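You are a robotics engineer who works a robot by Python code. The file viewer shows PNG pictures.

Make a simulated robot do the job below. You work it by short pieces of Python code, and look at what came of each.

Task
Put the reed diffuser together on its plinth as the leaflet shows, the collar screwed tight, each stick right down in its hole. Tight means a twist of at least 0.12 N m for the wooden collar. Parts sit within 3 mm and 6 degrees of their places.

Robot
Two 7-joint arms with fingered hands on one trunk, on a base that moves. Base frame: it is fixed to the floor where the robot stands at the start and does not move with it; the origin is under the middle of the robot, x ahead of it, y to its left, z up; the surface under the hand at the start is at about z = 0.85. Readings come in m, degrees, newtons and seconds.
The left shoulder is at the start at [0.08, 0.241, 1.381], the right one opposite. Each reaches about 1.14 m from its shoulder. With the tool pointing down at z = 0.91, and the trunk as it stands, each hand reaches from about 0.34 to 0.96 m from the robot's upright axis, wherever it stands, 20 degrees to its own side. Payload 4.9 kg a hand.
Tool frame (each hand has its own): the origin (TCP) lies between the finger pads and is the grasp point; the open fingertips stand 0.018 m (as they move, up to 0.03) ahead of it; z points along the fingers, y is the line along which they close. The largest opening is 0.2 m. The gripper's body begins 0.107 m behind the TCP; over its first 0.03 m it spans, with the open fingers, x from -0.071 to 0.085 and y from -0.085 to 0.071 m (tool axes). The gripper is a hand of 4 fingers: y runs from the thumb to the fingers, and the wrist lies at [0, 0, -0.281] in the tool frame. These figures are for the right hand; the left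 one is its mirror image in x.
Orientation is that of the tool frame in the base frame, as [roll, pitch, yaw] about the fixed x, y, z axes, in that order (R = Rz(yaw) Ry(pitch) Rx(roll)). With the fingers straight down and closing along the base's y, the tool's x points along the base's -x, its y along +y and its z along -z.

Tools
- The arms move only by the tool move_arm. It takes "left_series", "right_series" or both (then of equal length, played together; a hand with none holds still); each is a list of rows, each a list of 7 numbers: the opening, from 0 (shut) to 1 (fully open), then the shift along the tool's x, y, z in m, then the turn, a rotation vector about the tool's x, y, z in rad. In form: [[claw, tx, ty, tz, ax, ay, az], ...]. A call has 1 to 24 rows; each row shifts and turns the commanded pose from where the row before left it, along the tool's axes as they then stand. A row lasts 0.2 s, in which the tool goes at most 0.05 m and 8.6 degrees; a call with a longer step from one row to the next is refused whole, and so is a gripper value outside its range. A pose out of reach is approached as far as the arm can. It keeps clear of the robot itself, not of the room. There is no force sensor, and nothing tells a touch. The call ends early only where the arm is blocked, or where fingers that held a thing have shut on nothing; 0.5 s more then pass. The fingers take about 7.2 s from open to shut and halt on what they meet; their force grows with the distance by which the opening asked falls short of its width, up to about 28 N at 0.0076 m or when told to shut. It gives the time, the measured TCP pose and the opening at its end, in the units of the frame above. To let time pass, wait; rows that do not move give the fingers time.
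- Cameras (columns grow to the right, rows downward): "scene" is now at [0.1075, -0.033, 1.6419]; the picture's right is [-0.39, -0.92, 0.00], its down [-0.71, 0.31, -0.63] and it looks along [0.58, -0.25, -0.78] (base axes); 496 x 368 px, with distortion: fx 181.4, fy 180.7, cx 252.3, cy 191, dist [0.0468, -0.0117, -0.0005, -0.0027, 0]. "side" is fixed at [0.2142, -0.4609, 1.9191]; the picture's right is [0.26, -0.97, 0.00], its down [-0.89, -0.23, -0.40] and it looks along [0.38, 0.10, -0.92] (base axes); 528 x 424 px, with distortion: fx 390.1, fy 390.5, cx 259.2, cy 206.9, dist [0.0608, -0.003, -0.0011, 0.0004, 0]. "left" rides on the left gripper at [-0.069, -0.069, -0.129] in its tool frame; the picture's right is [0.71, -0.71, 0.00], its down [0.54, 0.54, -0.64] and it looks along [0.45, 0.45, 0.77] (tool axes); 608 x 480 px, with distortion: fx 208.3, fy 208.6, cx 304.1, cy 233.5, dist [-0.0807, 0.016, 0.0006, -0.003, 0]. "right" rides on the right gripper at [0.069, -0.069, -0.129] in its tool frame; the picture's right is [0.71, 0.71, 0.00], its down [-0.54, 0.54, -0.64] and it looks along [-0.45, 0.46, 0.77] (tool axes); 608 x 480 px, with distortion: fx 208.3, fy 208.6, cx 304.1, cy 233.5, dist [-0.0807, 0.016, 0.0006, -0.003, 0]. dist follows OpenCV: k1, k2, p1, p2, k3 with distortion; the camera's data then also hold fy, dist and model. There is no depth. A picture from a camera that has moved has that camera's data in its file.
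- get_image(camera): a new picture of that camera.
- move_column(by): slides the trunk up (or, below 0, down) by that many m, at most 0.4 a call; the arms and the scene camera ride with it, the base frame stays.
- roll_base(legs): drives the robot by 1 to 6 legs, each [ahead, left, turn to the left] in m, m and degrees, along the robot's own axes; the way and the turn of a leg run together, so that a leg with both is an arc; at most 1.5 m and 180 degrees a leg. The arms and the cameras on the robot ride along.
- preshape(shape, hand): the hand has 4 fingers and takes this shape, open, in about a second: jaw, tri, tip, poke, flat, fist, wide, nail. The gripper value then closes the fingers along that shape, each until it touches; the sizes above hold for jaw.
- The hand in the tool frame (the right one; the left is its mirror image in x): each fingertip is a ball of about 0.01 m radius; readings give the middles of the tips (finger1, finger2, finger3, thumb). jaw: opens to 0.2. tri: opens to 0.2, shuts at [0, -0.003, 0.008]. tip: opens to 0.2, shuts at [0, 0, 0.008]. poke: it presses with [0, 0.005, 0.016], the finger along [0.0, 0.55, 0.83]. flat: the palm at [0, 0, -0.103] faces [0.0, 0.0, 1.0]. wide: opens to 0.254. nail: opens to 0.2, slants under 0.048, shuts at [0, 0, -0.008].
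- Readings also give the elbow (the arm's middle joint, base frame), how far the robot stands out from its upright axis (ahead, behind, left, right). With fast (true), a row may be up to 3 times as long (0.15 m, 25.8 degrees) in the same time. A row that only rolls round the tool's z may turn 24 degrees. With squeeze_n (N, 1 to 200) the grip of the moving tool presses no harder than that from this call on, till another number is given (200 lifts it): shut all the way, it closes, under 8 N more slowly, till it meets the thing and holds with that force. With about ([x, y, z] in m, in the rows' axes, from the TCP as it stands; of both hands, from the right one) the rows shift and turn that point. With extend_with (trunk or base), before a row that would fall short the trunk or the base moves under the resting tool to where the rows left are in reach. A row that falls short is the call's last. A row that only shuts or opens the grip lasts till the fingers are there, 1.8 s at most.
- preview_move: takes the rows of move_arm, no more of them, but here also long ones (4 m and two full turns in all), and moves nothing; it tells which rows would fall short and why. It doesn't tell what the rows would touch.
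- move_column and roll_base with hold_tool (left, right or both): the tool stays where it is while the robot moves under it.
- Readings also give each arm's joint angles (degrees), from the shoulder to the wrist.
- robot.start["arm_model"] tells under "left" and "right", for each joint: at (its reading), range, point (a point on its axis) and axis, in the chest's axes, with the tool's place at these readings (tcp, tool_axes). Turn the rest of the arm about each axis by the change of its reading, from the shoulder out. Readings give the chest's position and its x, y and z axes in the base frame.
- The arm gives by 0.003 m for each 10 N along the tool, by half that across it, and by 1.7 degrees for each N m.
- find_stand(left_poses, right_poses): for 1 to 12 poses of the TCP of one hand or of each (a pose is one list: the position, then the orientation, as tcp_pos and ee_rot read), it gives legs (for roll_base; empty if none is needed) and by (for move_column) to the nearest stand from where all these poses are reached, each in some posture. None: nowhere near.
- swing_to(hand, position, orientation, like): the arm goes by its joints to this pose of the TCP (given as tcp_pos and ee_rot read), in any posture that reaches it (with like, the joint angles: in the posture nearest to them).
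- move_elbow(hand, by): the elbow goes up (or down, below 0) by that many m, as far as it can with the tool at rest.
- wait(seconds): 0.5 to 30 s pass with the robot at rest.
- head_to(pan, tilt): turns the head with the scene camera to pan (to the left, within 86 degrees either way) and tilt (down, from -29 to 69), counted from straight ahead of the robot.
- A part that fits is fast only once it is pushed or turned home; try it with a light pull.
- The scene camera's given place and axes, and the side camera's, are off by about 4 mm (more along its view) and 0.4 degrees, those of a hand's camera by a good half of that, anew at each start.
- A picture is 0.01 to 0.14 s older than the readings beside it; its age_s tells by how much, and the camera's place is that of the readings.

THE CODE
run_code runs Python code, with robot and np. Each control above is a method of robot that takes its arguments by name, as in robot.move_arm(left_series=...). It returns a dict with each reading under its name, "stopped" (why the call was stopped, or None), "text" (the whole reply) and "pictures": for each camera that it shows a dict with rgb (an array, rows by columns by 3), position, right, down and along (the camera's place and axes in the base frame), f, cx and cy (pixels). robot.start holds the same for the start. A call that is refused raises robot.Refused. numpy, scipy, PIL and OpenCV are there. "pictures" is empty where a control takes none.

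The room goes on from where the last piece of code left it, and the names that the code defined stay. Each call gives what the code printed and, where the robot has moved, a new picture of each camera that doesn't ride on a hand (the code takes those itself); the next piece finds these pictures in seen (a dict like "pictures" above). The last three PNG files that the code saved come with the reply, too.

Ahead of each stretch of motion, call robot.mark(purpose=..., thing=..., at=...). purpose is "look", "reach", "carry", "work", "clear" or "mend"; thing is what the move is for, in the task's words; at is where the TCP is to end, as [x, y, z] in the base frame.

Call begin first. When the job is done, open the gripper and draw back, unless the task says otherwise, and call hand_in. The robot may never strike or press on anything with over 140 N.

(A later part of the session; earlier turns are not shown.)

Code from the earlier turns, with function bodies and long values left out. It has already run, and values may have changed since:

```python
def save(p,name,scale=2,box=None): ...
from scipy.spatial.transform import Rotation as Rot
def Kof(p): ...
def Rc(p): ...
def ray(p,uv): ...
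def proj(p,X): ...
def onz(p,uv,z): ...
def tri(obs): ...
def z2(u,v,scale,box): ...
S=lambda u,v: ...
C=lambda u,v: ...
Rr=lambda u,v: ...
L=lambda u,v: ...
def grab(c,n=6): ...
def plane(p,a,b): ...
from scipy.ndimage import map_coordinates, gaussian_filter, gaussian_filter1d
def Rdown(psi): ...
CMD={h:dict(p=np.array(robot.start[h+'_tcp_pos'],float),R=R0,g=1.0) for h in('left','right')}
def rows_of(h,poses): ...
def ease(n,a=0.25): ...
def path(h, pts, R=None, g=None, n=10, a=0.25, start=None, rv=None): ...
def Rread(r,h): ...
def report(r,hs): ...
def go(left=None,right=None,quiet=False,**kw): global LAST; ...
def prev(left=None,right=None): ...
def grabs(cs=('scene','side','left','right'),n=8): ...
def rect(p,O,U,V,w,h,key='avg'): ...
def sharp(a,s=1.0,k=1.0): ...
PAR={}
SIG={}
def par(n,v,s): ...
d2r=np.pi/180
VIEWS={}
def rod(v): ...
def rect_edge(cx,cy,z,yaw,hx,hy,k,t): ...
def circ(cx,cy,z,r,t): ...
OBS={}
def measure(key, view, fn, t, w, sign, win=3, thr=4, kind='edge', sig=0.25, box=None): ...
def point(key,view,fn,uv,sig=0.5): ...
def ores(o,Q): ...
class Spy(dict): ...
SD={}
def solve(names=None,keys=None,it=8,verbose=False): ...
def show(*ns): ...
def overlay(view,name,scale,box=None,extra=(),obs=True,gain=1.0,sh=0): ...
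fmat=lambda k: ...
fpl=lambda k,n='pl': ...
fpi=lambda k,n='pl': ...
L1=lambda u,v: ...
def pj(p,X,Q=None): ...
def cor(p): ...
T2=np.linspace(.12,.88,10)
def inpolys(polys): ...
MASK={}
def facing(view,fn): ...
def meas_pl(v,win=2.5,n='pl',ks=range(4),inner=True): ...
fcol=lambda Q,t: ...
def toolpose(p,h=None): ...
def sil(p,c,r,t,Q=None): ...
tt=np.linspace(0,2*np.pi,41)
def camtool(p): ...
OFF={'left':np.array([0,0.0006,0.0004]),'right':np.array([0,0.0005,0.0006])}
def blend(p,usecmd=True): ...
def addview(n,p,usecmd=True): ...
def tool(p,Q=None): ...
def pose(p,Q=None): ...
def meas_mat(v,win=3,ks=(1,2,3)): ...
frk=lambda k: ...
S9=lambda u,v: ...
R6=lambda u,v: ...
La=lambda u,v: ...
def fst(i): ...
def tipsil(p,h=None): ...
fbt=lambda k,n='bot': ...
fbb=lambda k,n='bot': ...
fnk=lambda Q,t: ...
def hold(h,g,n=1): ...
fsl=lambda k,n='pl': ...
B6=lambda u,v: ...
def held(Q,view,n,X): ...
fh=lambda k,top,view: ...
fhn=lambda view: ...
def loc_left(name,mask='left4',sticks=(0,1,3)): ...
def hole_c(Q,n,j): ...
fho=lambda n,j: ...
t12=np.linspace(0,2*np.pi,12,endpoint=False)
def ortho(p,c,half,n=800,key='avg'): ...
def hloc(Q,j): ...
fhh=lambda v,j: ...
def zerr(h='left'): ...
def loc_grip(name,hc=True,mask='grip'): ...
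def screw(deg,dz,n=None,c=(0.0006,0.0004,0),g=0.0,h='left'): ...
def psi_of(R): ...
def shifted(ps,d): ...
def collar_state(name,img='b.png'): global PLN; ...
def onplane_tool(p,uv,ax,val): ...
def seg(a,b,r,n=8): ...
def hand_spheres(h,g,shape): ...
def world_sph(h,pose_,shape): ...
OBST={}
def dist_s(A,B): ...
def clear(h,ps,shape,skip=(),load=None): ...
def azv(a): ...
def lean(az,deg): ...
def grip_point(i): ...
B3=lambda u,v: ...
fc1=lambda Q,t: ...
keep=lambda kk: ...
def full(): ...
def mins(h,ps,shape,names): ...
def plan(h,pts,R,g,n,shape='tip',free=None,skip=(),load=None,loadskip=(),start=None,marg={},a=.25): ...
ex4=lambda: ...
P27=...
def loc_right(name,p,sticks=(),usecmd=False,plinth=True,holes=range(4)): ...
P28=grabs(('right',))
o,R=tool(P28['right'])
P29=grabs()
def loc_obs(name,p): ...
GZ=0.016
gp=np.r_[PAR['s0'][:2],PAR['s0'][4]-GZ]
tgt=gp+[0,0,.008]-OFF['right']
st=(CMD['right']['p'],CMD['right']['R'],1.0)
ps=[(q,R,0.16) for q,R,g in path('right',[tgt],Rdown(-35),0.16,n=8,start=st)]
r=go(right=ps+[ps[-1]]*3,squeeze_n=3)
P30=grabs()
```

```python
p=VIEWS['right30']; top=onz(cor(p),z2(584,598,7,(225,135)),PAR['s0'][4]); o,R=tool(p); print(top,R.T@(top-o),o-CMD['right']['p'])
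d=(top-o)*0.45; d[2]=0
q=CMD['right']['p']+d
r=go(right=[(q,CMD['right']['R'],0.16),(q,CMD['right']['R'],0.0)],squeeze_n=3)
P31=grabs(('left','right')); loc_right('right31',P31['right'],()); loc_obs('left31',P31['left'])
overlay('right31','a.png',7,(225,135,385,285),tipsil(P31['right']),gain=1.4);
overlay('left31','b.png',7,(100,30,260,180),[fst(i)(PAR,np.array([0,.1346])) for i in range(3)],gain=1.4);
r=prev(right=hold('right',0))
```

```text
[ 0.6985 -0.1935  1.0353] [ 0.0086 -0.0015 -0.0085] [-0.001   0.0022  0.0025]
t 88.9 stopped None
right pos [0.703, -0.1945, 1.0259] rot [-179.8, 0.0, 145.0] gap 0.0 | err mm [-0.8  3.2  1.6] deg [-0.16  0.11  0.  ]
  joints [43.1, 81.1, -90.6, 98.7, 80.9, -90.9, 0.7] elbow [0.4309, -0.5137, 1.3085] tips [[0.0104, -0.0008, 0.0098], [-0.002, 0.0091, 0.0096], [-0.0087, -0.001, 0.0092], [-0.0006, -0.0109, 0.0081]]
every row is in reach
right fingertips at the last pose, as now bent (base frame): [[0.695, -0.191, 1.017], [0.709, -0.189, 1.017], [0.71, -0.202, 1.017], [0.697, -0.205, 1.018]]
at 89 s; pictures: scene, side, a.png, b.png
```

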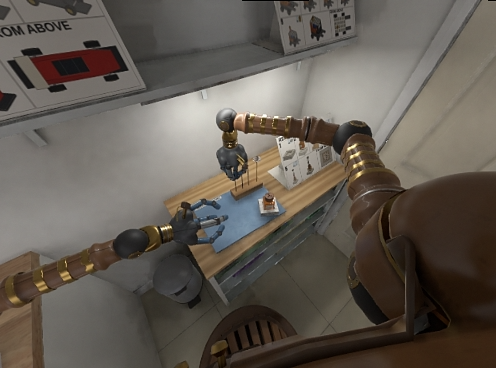

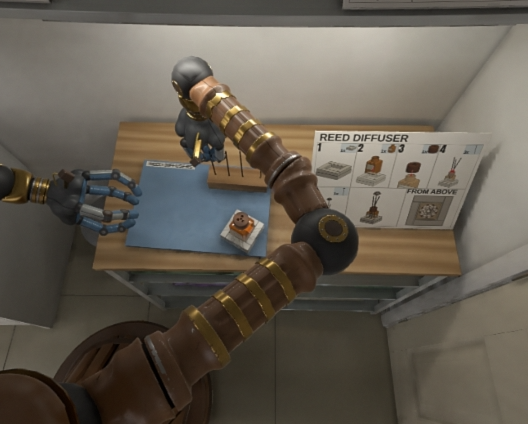

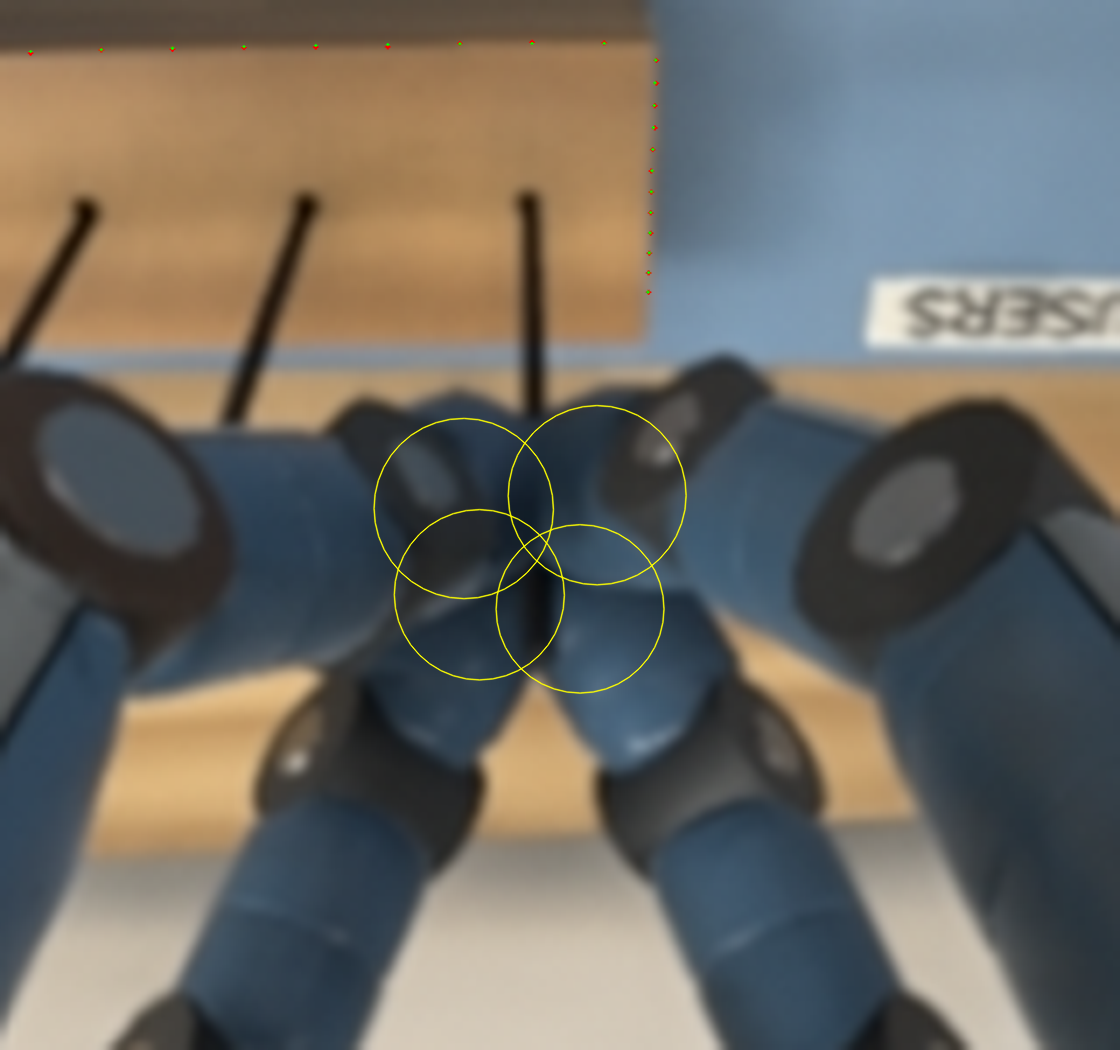

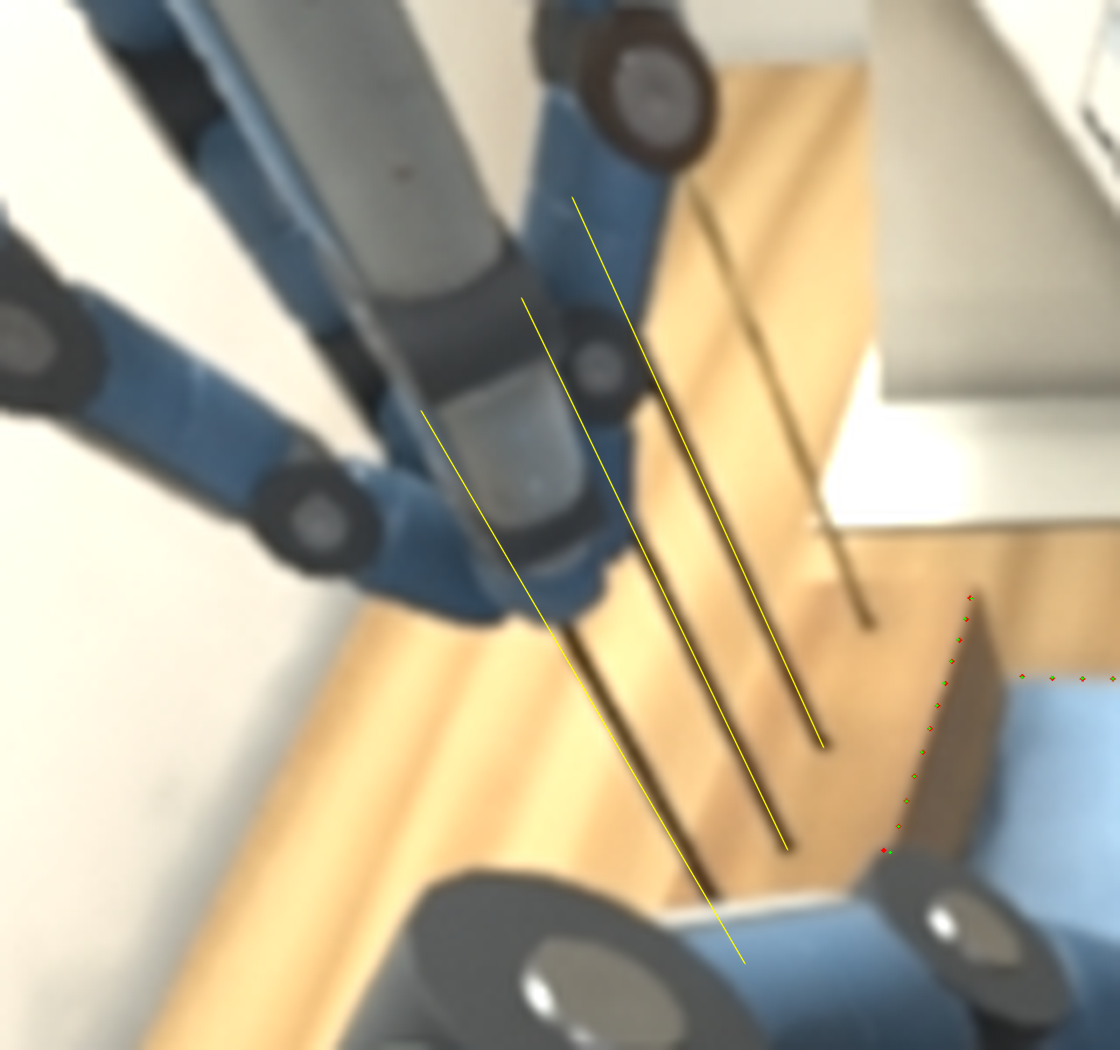

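```python
H=hole_c(PAR,'c1',0)
robot.mark(purpose="carry",thing="first reed stick",at=[0.573,-0.302,1.04])
r=go(right=path('right',[CMD['right']['p']+[0.001,-0.0005,.046]],None,0.0,n=6))
P32=grabs(); loc_right('right32',P32['right'],()); loc_obs('left32',P32['left'])
overlay('right32','a.png',7,(225,105,385,285),obs=False,gain=1.4);
overlay('left32','b.png',7,(100,30,260,180),obs=False,gain=1.4);
```

```text
t 90.4 stopped None
right pos [0.704, -0.1952, 1.0728] rot [-179.8, 0.0, 145.0] gap 0.0 | err mm [-0.8  3.   2.5] deg [-0.16  0.11  0.  ]
  joints [42.9, 83.9, -87.5, 99.2, 84.2, -93.5, 1.1] elbow [0.4347, -0.5141, 1.3361] tips [[0.0104, -0.0008, 0.0098], [-0.002, 0.0091, 0.0096], [-0.0087, -0.001, 0.0092], [-0.0009, -0.0097, 0.0081]]
at 90 s; pictures: scene, side, a.png, b.png
```

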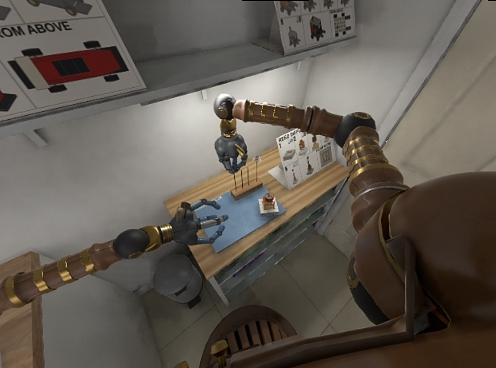

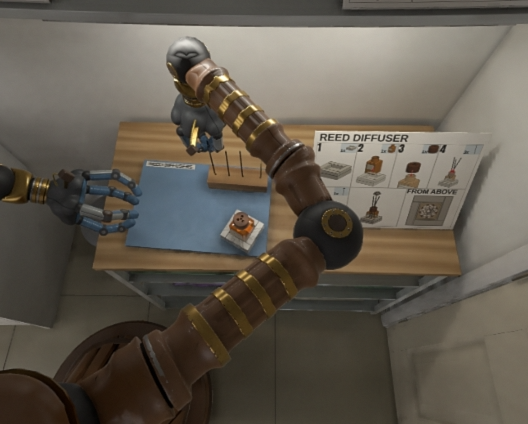

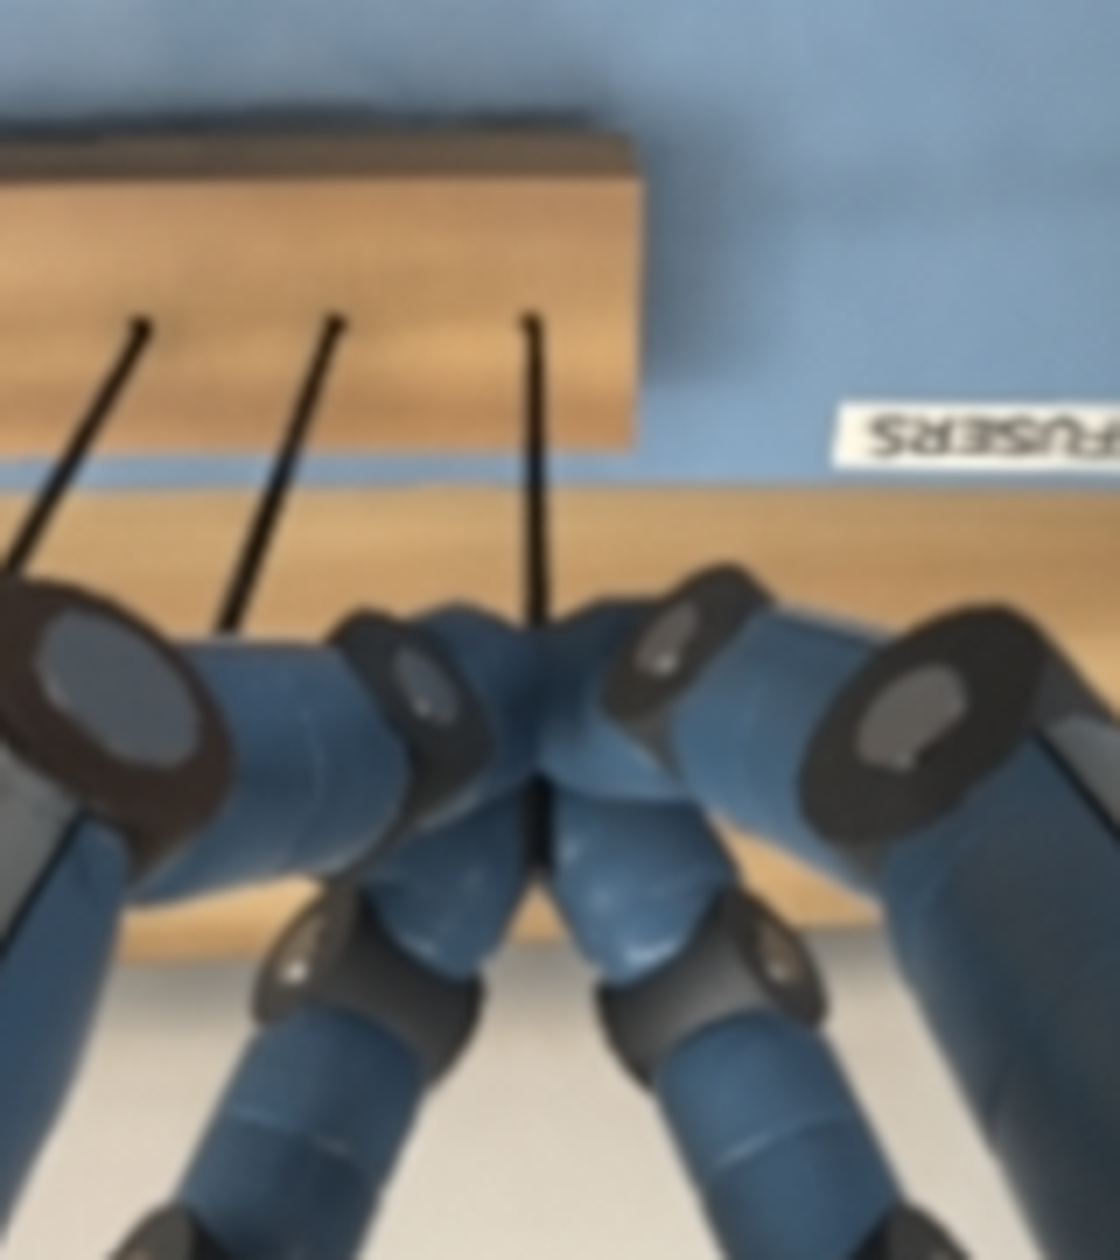

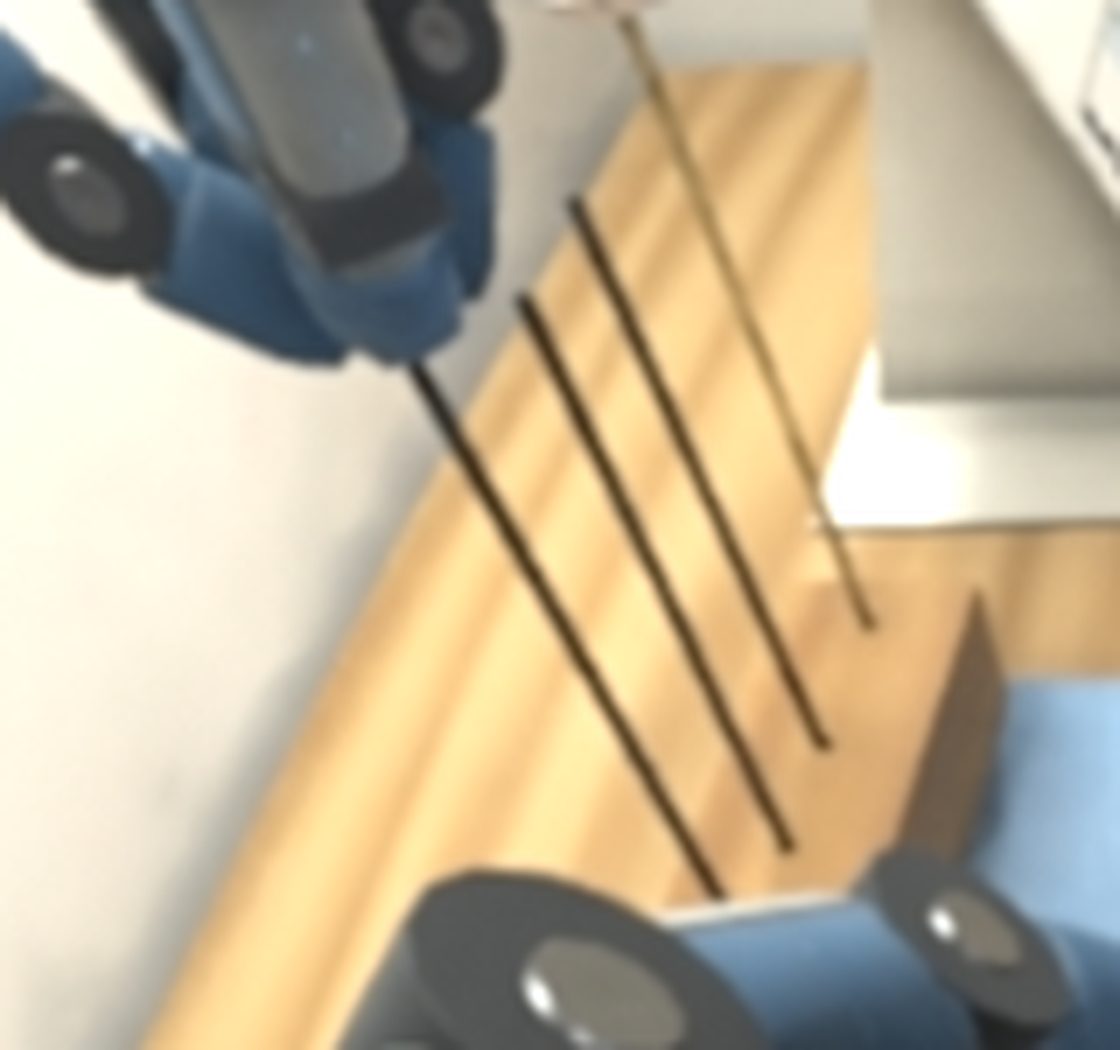

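```python
TILT=11
def hole_axis(j):
    if j==3: return hole_c(PAR,'c1',3),np.array([0,0,1.])
    az=PAR['c1'][3]/d2r+120*j; return hole_c(PAR,'c1',j),lean(az-77.6,TILT).apply([0,0,1.])
def align(a,b):
    a=a/np.linalg.norm(a);b=b/np.linalg.norm(b); v=np.cross(a,b); s=np.linalg.norm(v); return Rot.from_rotvec(v/max(s,1e-12)*np.arctan2(s,a@b))
def pose_for(j,s,psi,top,tip,u=None):
    # tool pose with the stick's tip s above the hole mouth along the hole's axis
    H,u0=hole_axis(j); u=u0 if u is None else u; Rb=Rdown(psi) if np.isscalar(psi) else psi; R=align(Rb.apply(top-tip),u)*Rb
    return H+u*s-R.apply(tip)-OFF['right'],R
o,R=tool(P31['right']); foot=R.T@(np.r_[PAR['s0'][:2],PAR['rack'][2]]-o); top=np.array([0,-.0005,-.0085]); d=(foot-top)/np.linalg.norm(foot-top); tip=top+d*0.172; print(tip)
OFF['right']=np.array([-.001,.0022,.0025])
q,Rq=pose_for(0,0.010,-35,top,tip)
load=np.array(seg(top,tip,.002,30)); OBST.pop('s0',None)
OBST['rack']=np.array([np.r_[np.array(PAR['rack'][:3])+a*azv(10.1)+b*azv(100.1)-[0,0,.005],.005] for a in np.linspace(-.025,.025,11) for b in np.linspace(-.085,.085,35)])
p0=CMD['right']['p']
ps=plan('right',[p0+[-.04,-.01,.03],p0+[-.08,-.04,.08],q+[0,0,.02],q],Rq,0.0,12,'jaw',load=load)
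print(np.array([x[0] for x in ps])); clear('right',ps,'jaw'); clear('right',ps,'jaw',load=load); r=prev(right=ps)
```

```text
[-0.006   0.0016  0.1634]
[[ 0.7003 -0.2008  1.071 ]
 [ 0.688  -0.208   1.0735]
 [ 0.6703 -0.2185  1.0787]
 [ 0.653  -0.2294  1.0863]
 [ 0.639  -0.2393  1.0947]
 [ 0.6275 -0.2488  1.1034]
 [ 0.6178 -0.2582  1.1118]
 [ 0.6091 -0.2678  1.1197]
 [ 0.6012 -0.2777  1.1267]
 [ 0.5947 -0.2861  1.1317]
 [ 0.5909 -0.2912  1.1344]
 [ 0.5897 -0.2929  1.1352]]
right  {'s1': (26.2, 0), 's2': (56.9, 1), 's3': (92.1, 2), 'flower': (66.2, 2), 'leaflet': (184.8, 11), 'shelf': (19.6, 1), 'bottle': (129.1, 5), 'lefthand': (133.1, 2), 'rack': (150.3, 0)}
right load {'s1': (28.9, 1), 's2': (65.8, 1), 's3': (115.8, 2), 'flower': (100.6, 2), 'leaflet': (202.7, 11), 'shelf': (301.5, 11), 'bottle': (-4.0, 10), 'lefthand': (182.9, 3), 'rack': (5.0, 0)}
every row is in reach
right fingertips at the last pose, as now bent (base frame): [[0.579, -0.287, 1.13], [0.593, -0.285, 1.127], [0.594, -0.298, 1.128], [0.582, -0.3, 1.131]]
at 90 s; pictures: scene, side
```

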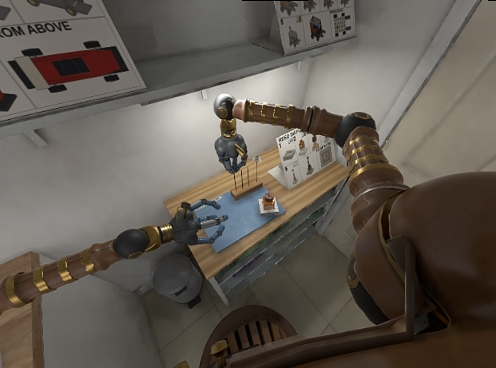

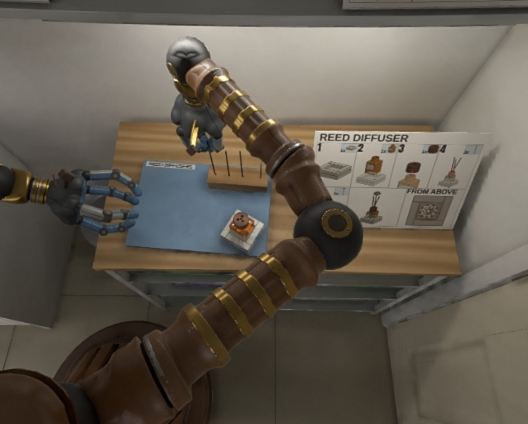

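```python
c=PAR['c1'][:3]
OBST['bottle']=np.array([np.r_[c+r_*azv(a)-[0,0,.001],.001] for r_ in(0.001,.004,.008,.012,.016,.02) for a in range(0,360,15)]+[np.r_[c+.02*azv(a)-[0,0,z],.001] for z in np.arange(.004,.03,.004) for a in range(0,360,15)]+[np.r_[X,.001] for z in np.arange(.89,.94,.005) for k in range(4) for X in rect_edge(*c[:2],z,PAR['pl1'][3],.025,.025,k,np.linspace(0,1,10))])
ps=plan('right',[p0+[-.04,-.01,.02],p0+[-.08,-.04,.08],q+[0.01,0.01,.03],q],Rq,0.0,12,'jaw',load=load)
print(np.array([x[0] for x in ps])); clear('right',ps,'jaw'); clear('right',ps,'jaw',load=load); r=prev(right=ps)
def minload(ps,load,skip=()): return min(dist_s(np.c_[x[0]+x[1].apply(load[:,:3]),load[:,3]],B) for x in ps for k,B in OBST.items() if k not in skip)
if 'every row' in r['text'] and min(mins('right',ps,'jaw',OBST).values())>0.012 and minload(ps,load)>0.003:
    r=go(right=ps)
    P33=grabs(); loc_right('right33',P33['right'],(),holes=()); loc_obs('left33',P33['left']); addview('side33',P33['side']); addview('scene33',P33['scene'])
    o,R=tool(P33['right']); stick=[o+np.array([top,tip])@R.T]; hs=[fho('c1',j)(PAR,tt) for j in range(4)]; print(o-CMD['right']['p'])
    overlay('right33','a.png',10,(255,100,355,210),stick+hs,gain=1.4);overlay('left33','b.png',9,(250,0,350,130),stick+hs,gain=1.3);overlay('side33','c.png',14,(207,175,277,255),stick+hs,gain=1.3)
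```

```text
[[ 0.7002 -0.2008  1.0711]
 [ 0.6873 -0.2081  1.0738]
 [ 0.6688 -0.2188  1.0795]
 [ 0.6507 -0.23    1.088 ]
 [ 0.6361 -0.2402  1.0977]
 [ 0.6243 -0.25    1.108 ]
 [ 0.6147 -0.2596  1.1178]
 [ 0.6065 -0.2693  1.1264]
 [ 0.5993 -0.2789  1.1327]
 [ 0.5938 -0.2868  1.1353]
 [ 0.5907 -0.2914  1.1355]
 [ 0.5897 -0.2929  1.1352]]
right  {'s1': (26.2, 0), 's2': (57.2, 1), 's3': (92.7, 2), 'flower': (66.7, 2), 'leaflet': (184.8, 11), 'shelf': (19.5, 1), 'bottle': (132.0, 4), 'lefthand': (132.8, 2), 'rack': (150.3, 0)}
right load {'s1': (29.3, 1), 's2': (66.0, 1), 's3': (116.3, 2), 'flower': (101.1, 2), 'leaflet': (202.7, 11), 'shelf': (298.6, 8), 'bottle': (5.3, 9), 'lefthand': (182.0, 3), 'rack': (5.1, 0)}
every row is in reach
right fingertips at the last pose, as now bent (base frame): [[0.579, -0.287, 1.129], [0.592, -0.285, 1.127], [0.594, -0.298, 1.128], [0.582, -0.3, 1.131]]
t 93.1 stopped None
right pos [0.5882, -0.2911, 1.1377] rot [-168.7, -5.7, 143.9] gap 0.0 | err mm [-1.5  1.8  2.5] deg [ 0.05  0.28 -0.23]
  joints [54.8, 96.1, -90.4, 110.5, 101.3, -98.5, 1.5] elbow [0.3709, -0.5832, 1.4292] tips [[0.0104, -0.0008, 0.0098], [0.0001, 0.01, 0.0089], [-0.0087, -0.001, 0.0092], [-0.0009, -0.0097, 0.0081]]
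[-0.0006  0.0005  0.0021]
at 93 s; pictures: scene, side, a.png, b.png, c.png
```

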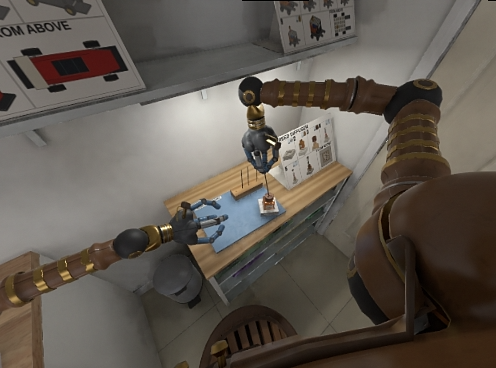

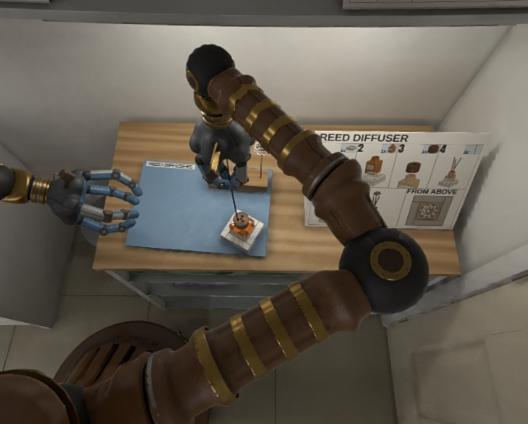

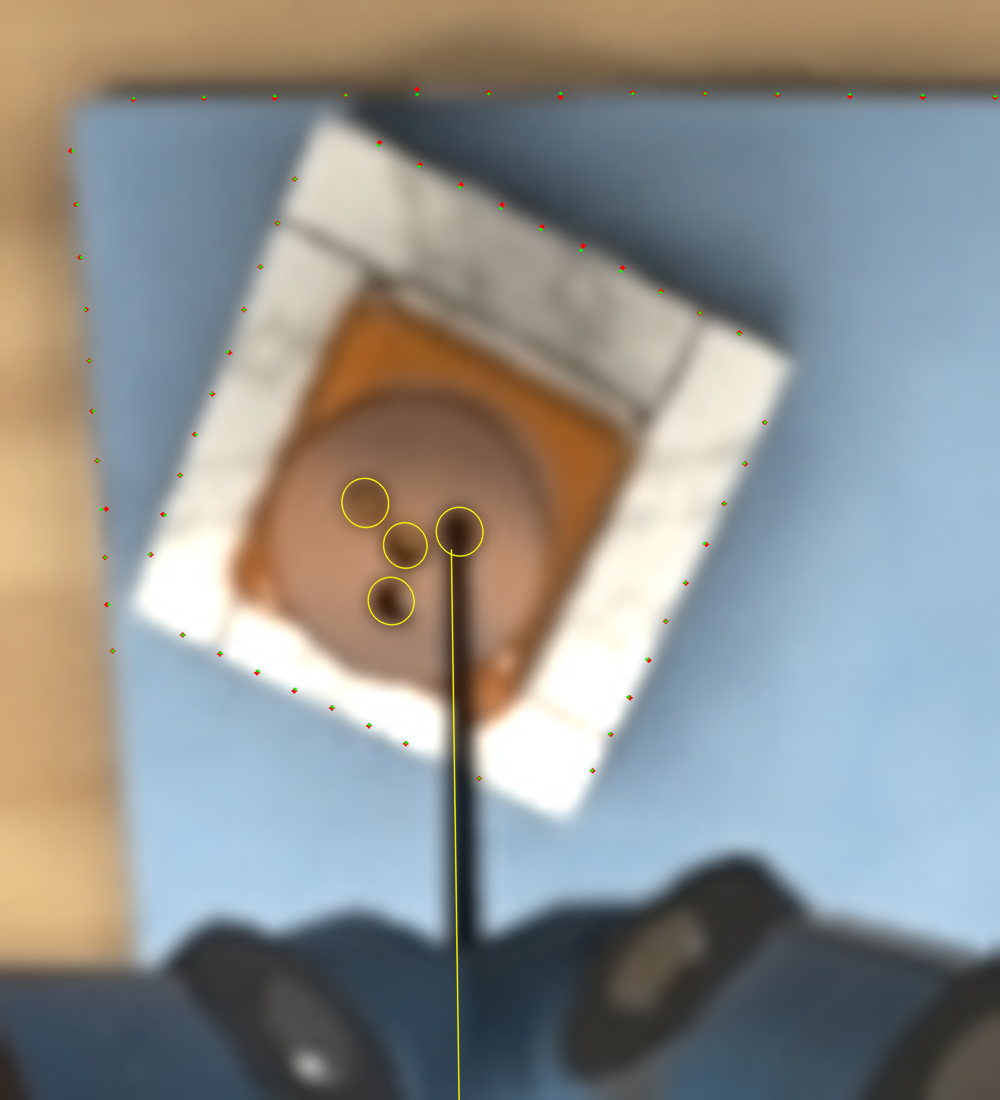

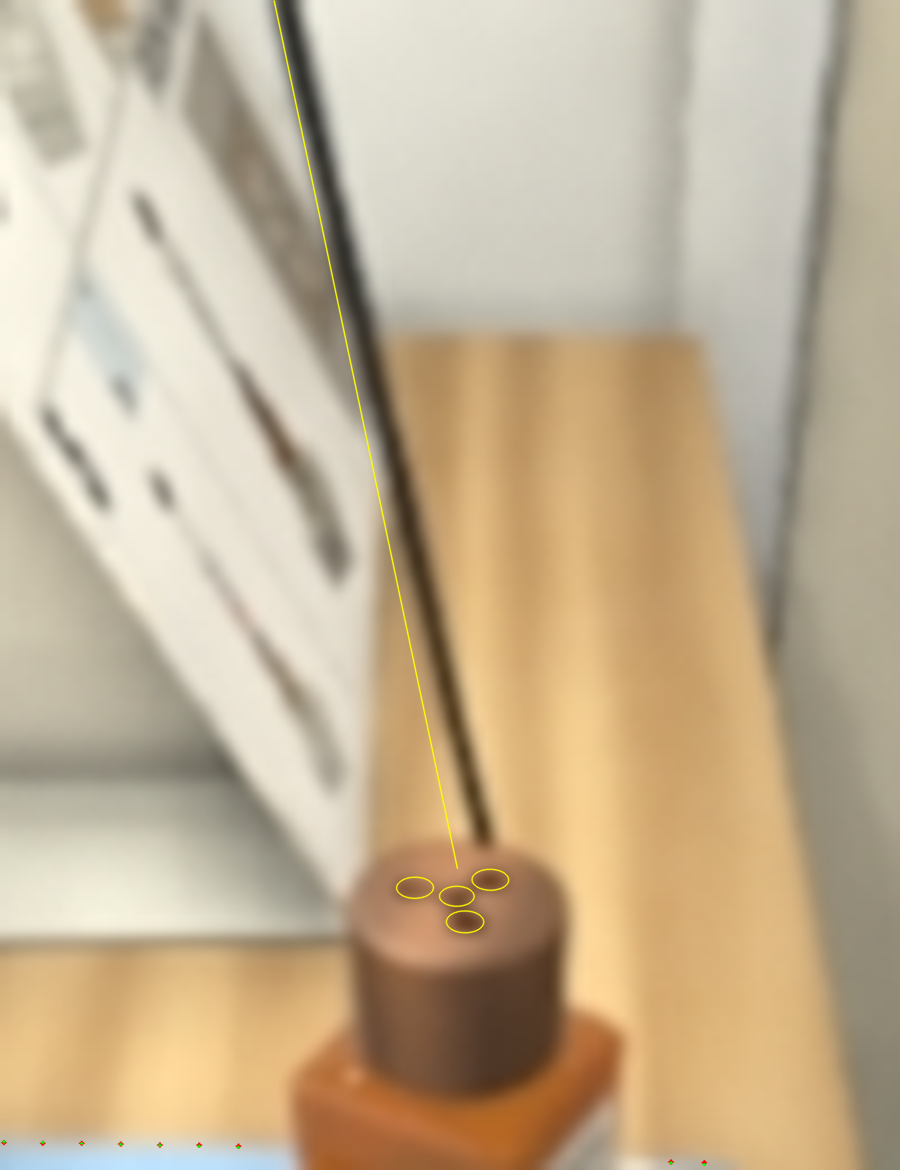

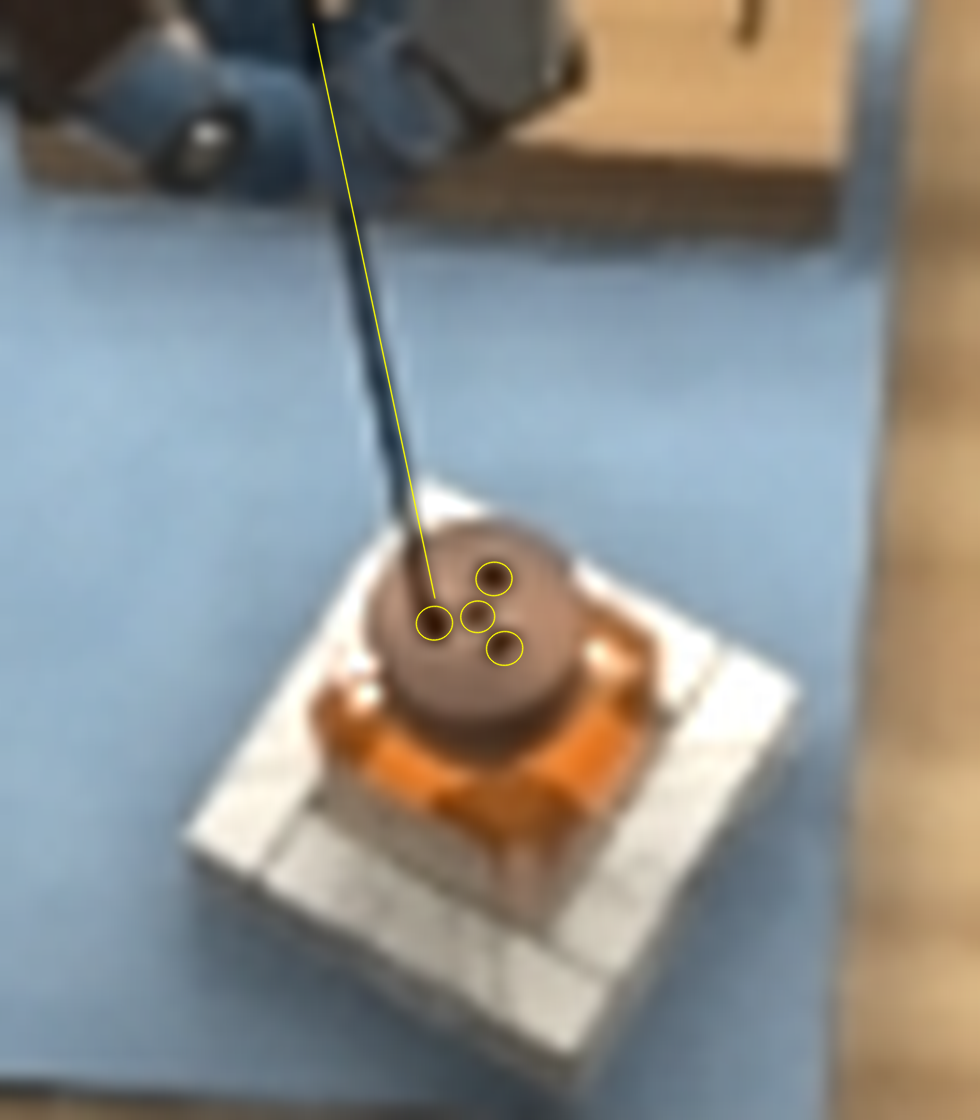

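```python
def fline(n): return lambda Q,t:np.stack([Q[n][0]+Q[n][2]*t,Q[n][1]+Q[n][3]*t,Q['c1'][2]+t],1)
def fit_stick(n,tag,A,B,rng={},wins=(5,2,1.5),views=('right','left','side','scene')):
    d=(A-B)/(A-B)[2]; X=B+d*(PAR['c1'][2]-B[2]); par(n,[X[0],X[1],d[0],d[1],B[2]-PAR['c1'][2]],[.01,.01,.05,.05,.01])
    R_=dict(right=(.035,.11),left=(.025,.12),side=(.04,.11),scene=(.04,.11)); R_.update(rng)
    for w in wins:
        for v in views: measure(('line',n),v+tag,fline(n),np.linspace(*R_[v],14),[1,1,1],-1,min(w,2) if v in('side','scene') else w,8,kind='line',sig=.25 if v in('right','left') else .4)
        solve([n],it=4)
    print(n,PAR[n],SD[n],{v:np.median(ores(OBS[(('line',n),v+tag)],PAR)).round(2) for v in views if (('line',n),v+tag) in OBS})
def tip_from(n,v,lo=0.0,hi=.035):
    t=np.linspace(lo,hi,71); uv=pj(VIEWS[v],fline(n)(PAR,t)); I=VIEWS[v]['avg'][...,0]
    f=lambda dx:map_coordinates(I,[uv[:,1],uv[:,0]+dx],order=3); c_=1-f(0)/((f(3)+f(-3))/2); lev=np.median(c_[-15:])/2
    i=len(t)-1
    while i>0 and c_[i]>lev: i-=1
    return t[i]+(t[1]-t[0])*(lev-c_[i])/(c_[i+1]-c_[i])
fit_stick('k33','33',*stick[0])
for j in (1,2,3): measure(('hole',j),'right33',fho('c1',j),t12,[1,0,0],1,1.2,3)
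for j,uv in enumerate([(423,329),(520,364),(506,265),(481,320)]): point(('hole',j),'side26',(lambda Q,j=j:hole_c(Q,'c1',j)),z2(*uv,20,(217,203)),.3)
full(); show('k33','c1','m_right','v_right33')
tz=tip_from('k33','left33'); o,R=tool(P33['right']); X=fline('k33')(PAR,np.array([tz,.165])); print(tz,X,o-CMD['right']['p'])
tip,top=(X-o)@R; print('in tool',tip,top); H,u=hole_axis(0); print('miss at mouth',PAR['k33'][:2]-H[:2],'slope',PAR['k33'][2:4],u[:2]/u[2])
overlay('right33','a.png',10,(255,100,355,210),[X]+hs,gain=1.4);overlay('left33','b.png',9,(250,0,350,130),[X]+hs,gain=1.3);
```

```text
k33 [ 0.5555 -0.3126  0.1954  0.1221  0.0095] [0.0004 0.0004 0.0049 0.0047 0.01  ] {'right': np.float64(-0.01), 'left': np.float64(-0.0), 'side': np.float64(-0.1), 'scene': np.float64(-0.0)}
k33 [ 0.5554 -0.3128  0.1951  0.1214  0.0095] +- [0.0005 0.0004 0.0051 0.0049 0.01  ]
c1 [ 0.5652 -0.3183  0.9679  1.9915] +- [0.0002 0.0002 0.0003 0.0055]
m_right [ 0.0009  0.0013  0.     -0.0027  0.0033  0.0037] +- [0.0004 0.0005 0.0006 0.0017 0.0011 0.0009]
v_right33 [ 0.0008 -0.0004 -0.0006  0.     -0.0009 -0.    ] +- [0.0004 0.0003 0.0004 0.001  0.0013 0.0011]
0.014094169320295228 [[ 0.5582 -0.3111  0.982 ]
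 [ 0.5876 -0.2928  1.1329]] [-0.0004  0.0008  0.0022]
in tool [-0.0015 -0.0026  0.1596] [ 0.0004 -0.0006  0.0048]
miss at mouth [-0.0065 -0.002 ] slope [0.1951 0.1214] [0.1562 0.1156]
at 93 s; pictures: a.png, b.png
```

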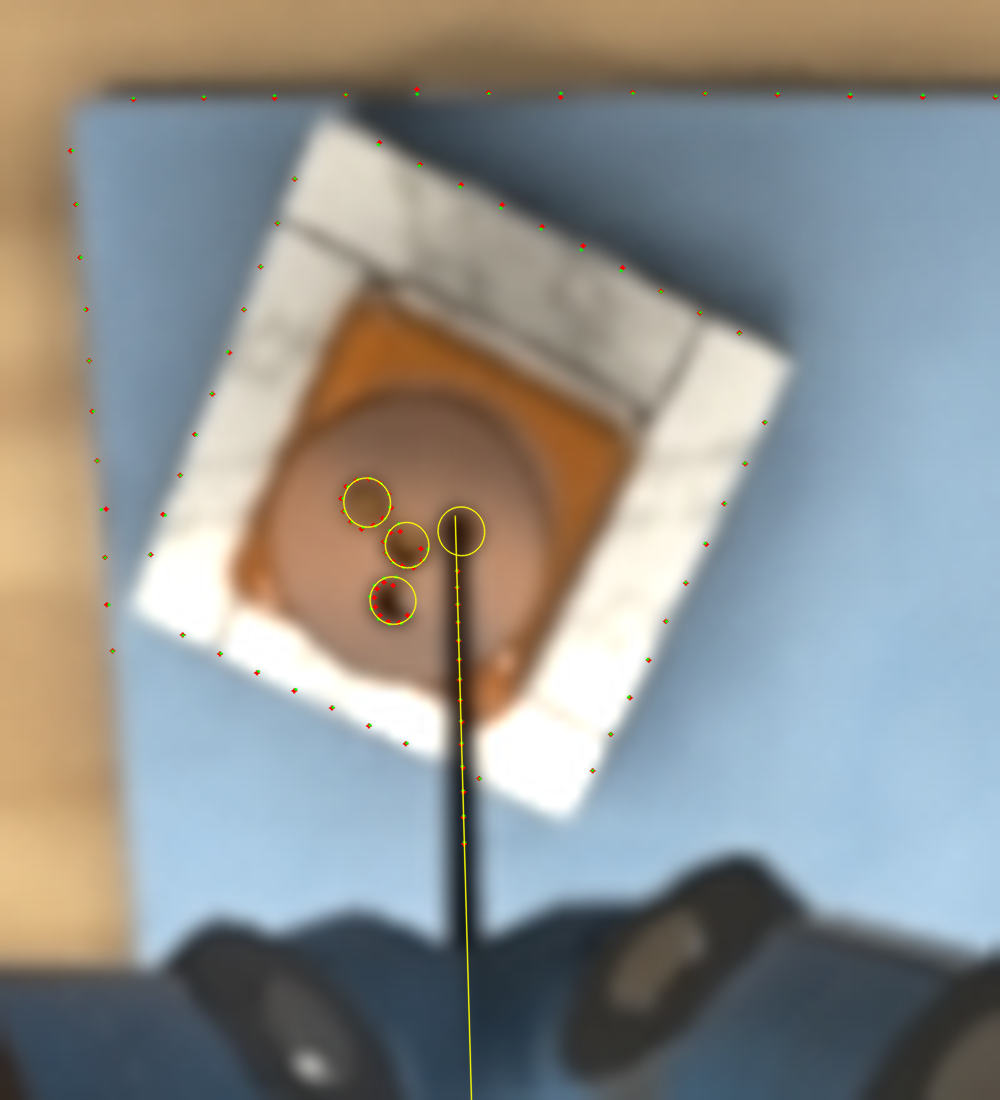

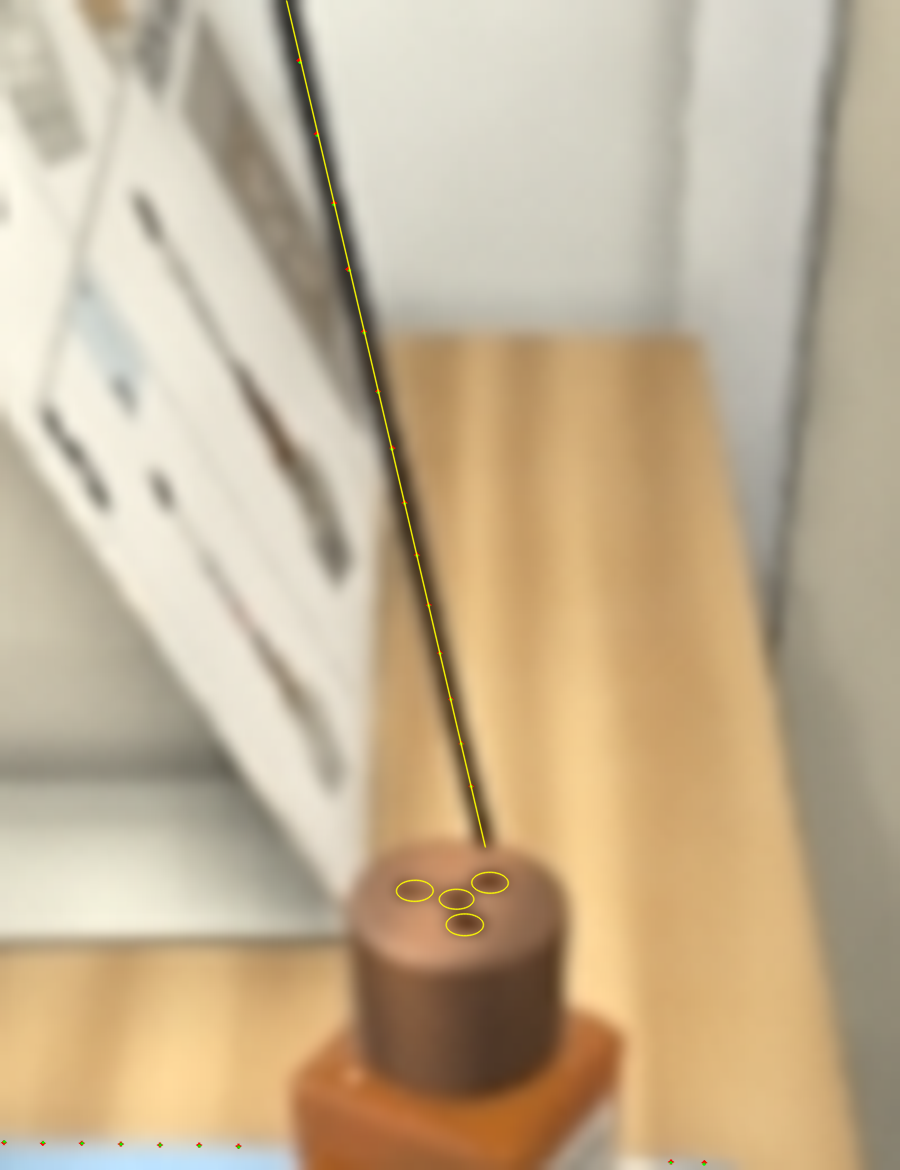

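```python
def aim(j,s,tag,n,tz,u=None):
    o,R=tool(VIEWS['right'+tag]); X=fline(n)(PAR,np.array([tz,tz+.15])); H,u0=hole_axis(j); u=u0 if u is None else u
    D=align(X[1]-X[0],u); onew=H+u*s+D.apply(o-X[0]); c=VIEWS['right'+tag]['cmd']['right']
    return c['p']+onew-o,D*c['R']
def look(tag,tip,top,rng={},img=True,views=('right','left','side','scene'),j=0,holes=()):
    Pn=grabs(); loc_right('right'+tag,Pn['right'],(),holes=holes); loc_obs('left'+tag,Pn['left']); addview('side'+tag,Pn['side']); addview('scene'+tag,Pn['scene'])
    meas_mat('scene'+tag,2,(2,)); meas_pl('scene'+tag,1.5,'pl1',ks=(1,2),inner=False); solve(['v_scene'+tag])
    o,R=tool(Pn['right']); A,B=o+np.array([top,tip])@R.T; n='k'+tag
    fit_stick(n,tag,A,B,rng,views=views); tz=B[2]-PAR['c1'][2]; X=fline(n)(PAR,np.array([tz,A[2]-PAR['c1'][2]])); H,u=hole_axis(j)
    print('tool-cmd',o-CMD['right']['p'],'tip z',tz,'in tool',(X-o)@R); print('miss at mouth',PAR[n][:2]-H[:2],'slope',PAR[n][2:4],u[:2]/u[2])
    hs=[fho('c1',j_)(PAR,tt) for j_ in range(4)]
    if img: overlay('right'+tag,'a.png',7,(245,95,365,245),[X]+hs,gain=1.4);overlay('left'+tag,'b.png',7,(245,0,355,175),[X]+hs,gain=1.3)
    return tz
q,Rq=aim(0,0.0025,'33','k33',tz)
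r=go(right=path('right',[q+[0,0,.006],q],Rq,0.0,n=4))
tz=look('34',tip,top,dict(left=(.02,.12)))
```

```text
t 94.3 stopped None
right pos [0.5881, -0.2916, 1.1283] rot [-170.0, -4.0, 144.4] gap 0.0 | err mm [0.2 1.4 3.6] deg [-0.21  0.28 -0.04]
  joints [55.7, 95.4, -90.7, 112.6, 98.8, -97.0, 2.1] elbow [0.366, -0.5864, 1.4245] tips [[0.0104, -0.0008, 0.0098], [0.0001, 0.01, 0.0089], [-0.0087, -0.001, 0.0092], [-0.0009, -0.0097, 0.0081]]
k34 [ 0.5618 -0.3113  0.1619  0.1201  0.0029] [0.0004 0.0004 0.0047 0.0046 0.01  ] {'right': np.float64(-0.01), 'left': np.float64(0.0), 'side': np.float64(0.1), 'scene': np.float64(-0.01)}
tool-cmd [0.0003 0.0012 0.0025] tip z 0.0028885419949503666 in tool [[-0.001  -0.0028  0.1596]
 [ 0.0002 -0.0006  0.0047]]
miss at mouth [-0.0001 -0.0005] slope [0.1619 0.1201] [0.1562 0.1156]
at 94 s; pictures: scene, side, a.png, b.png
```

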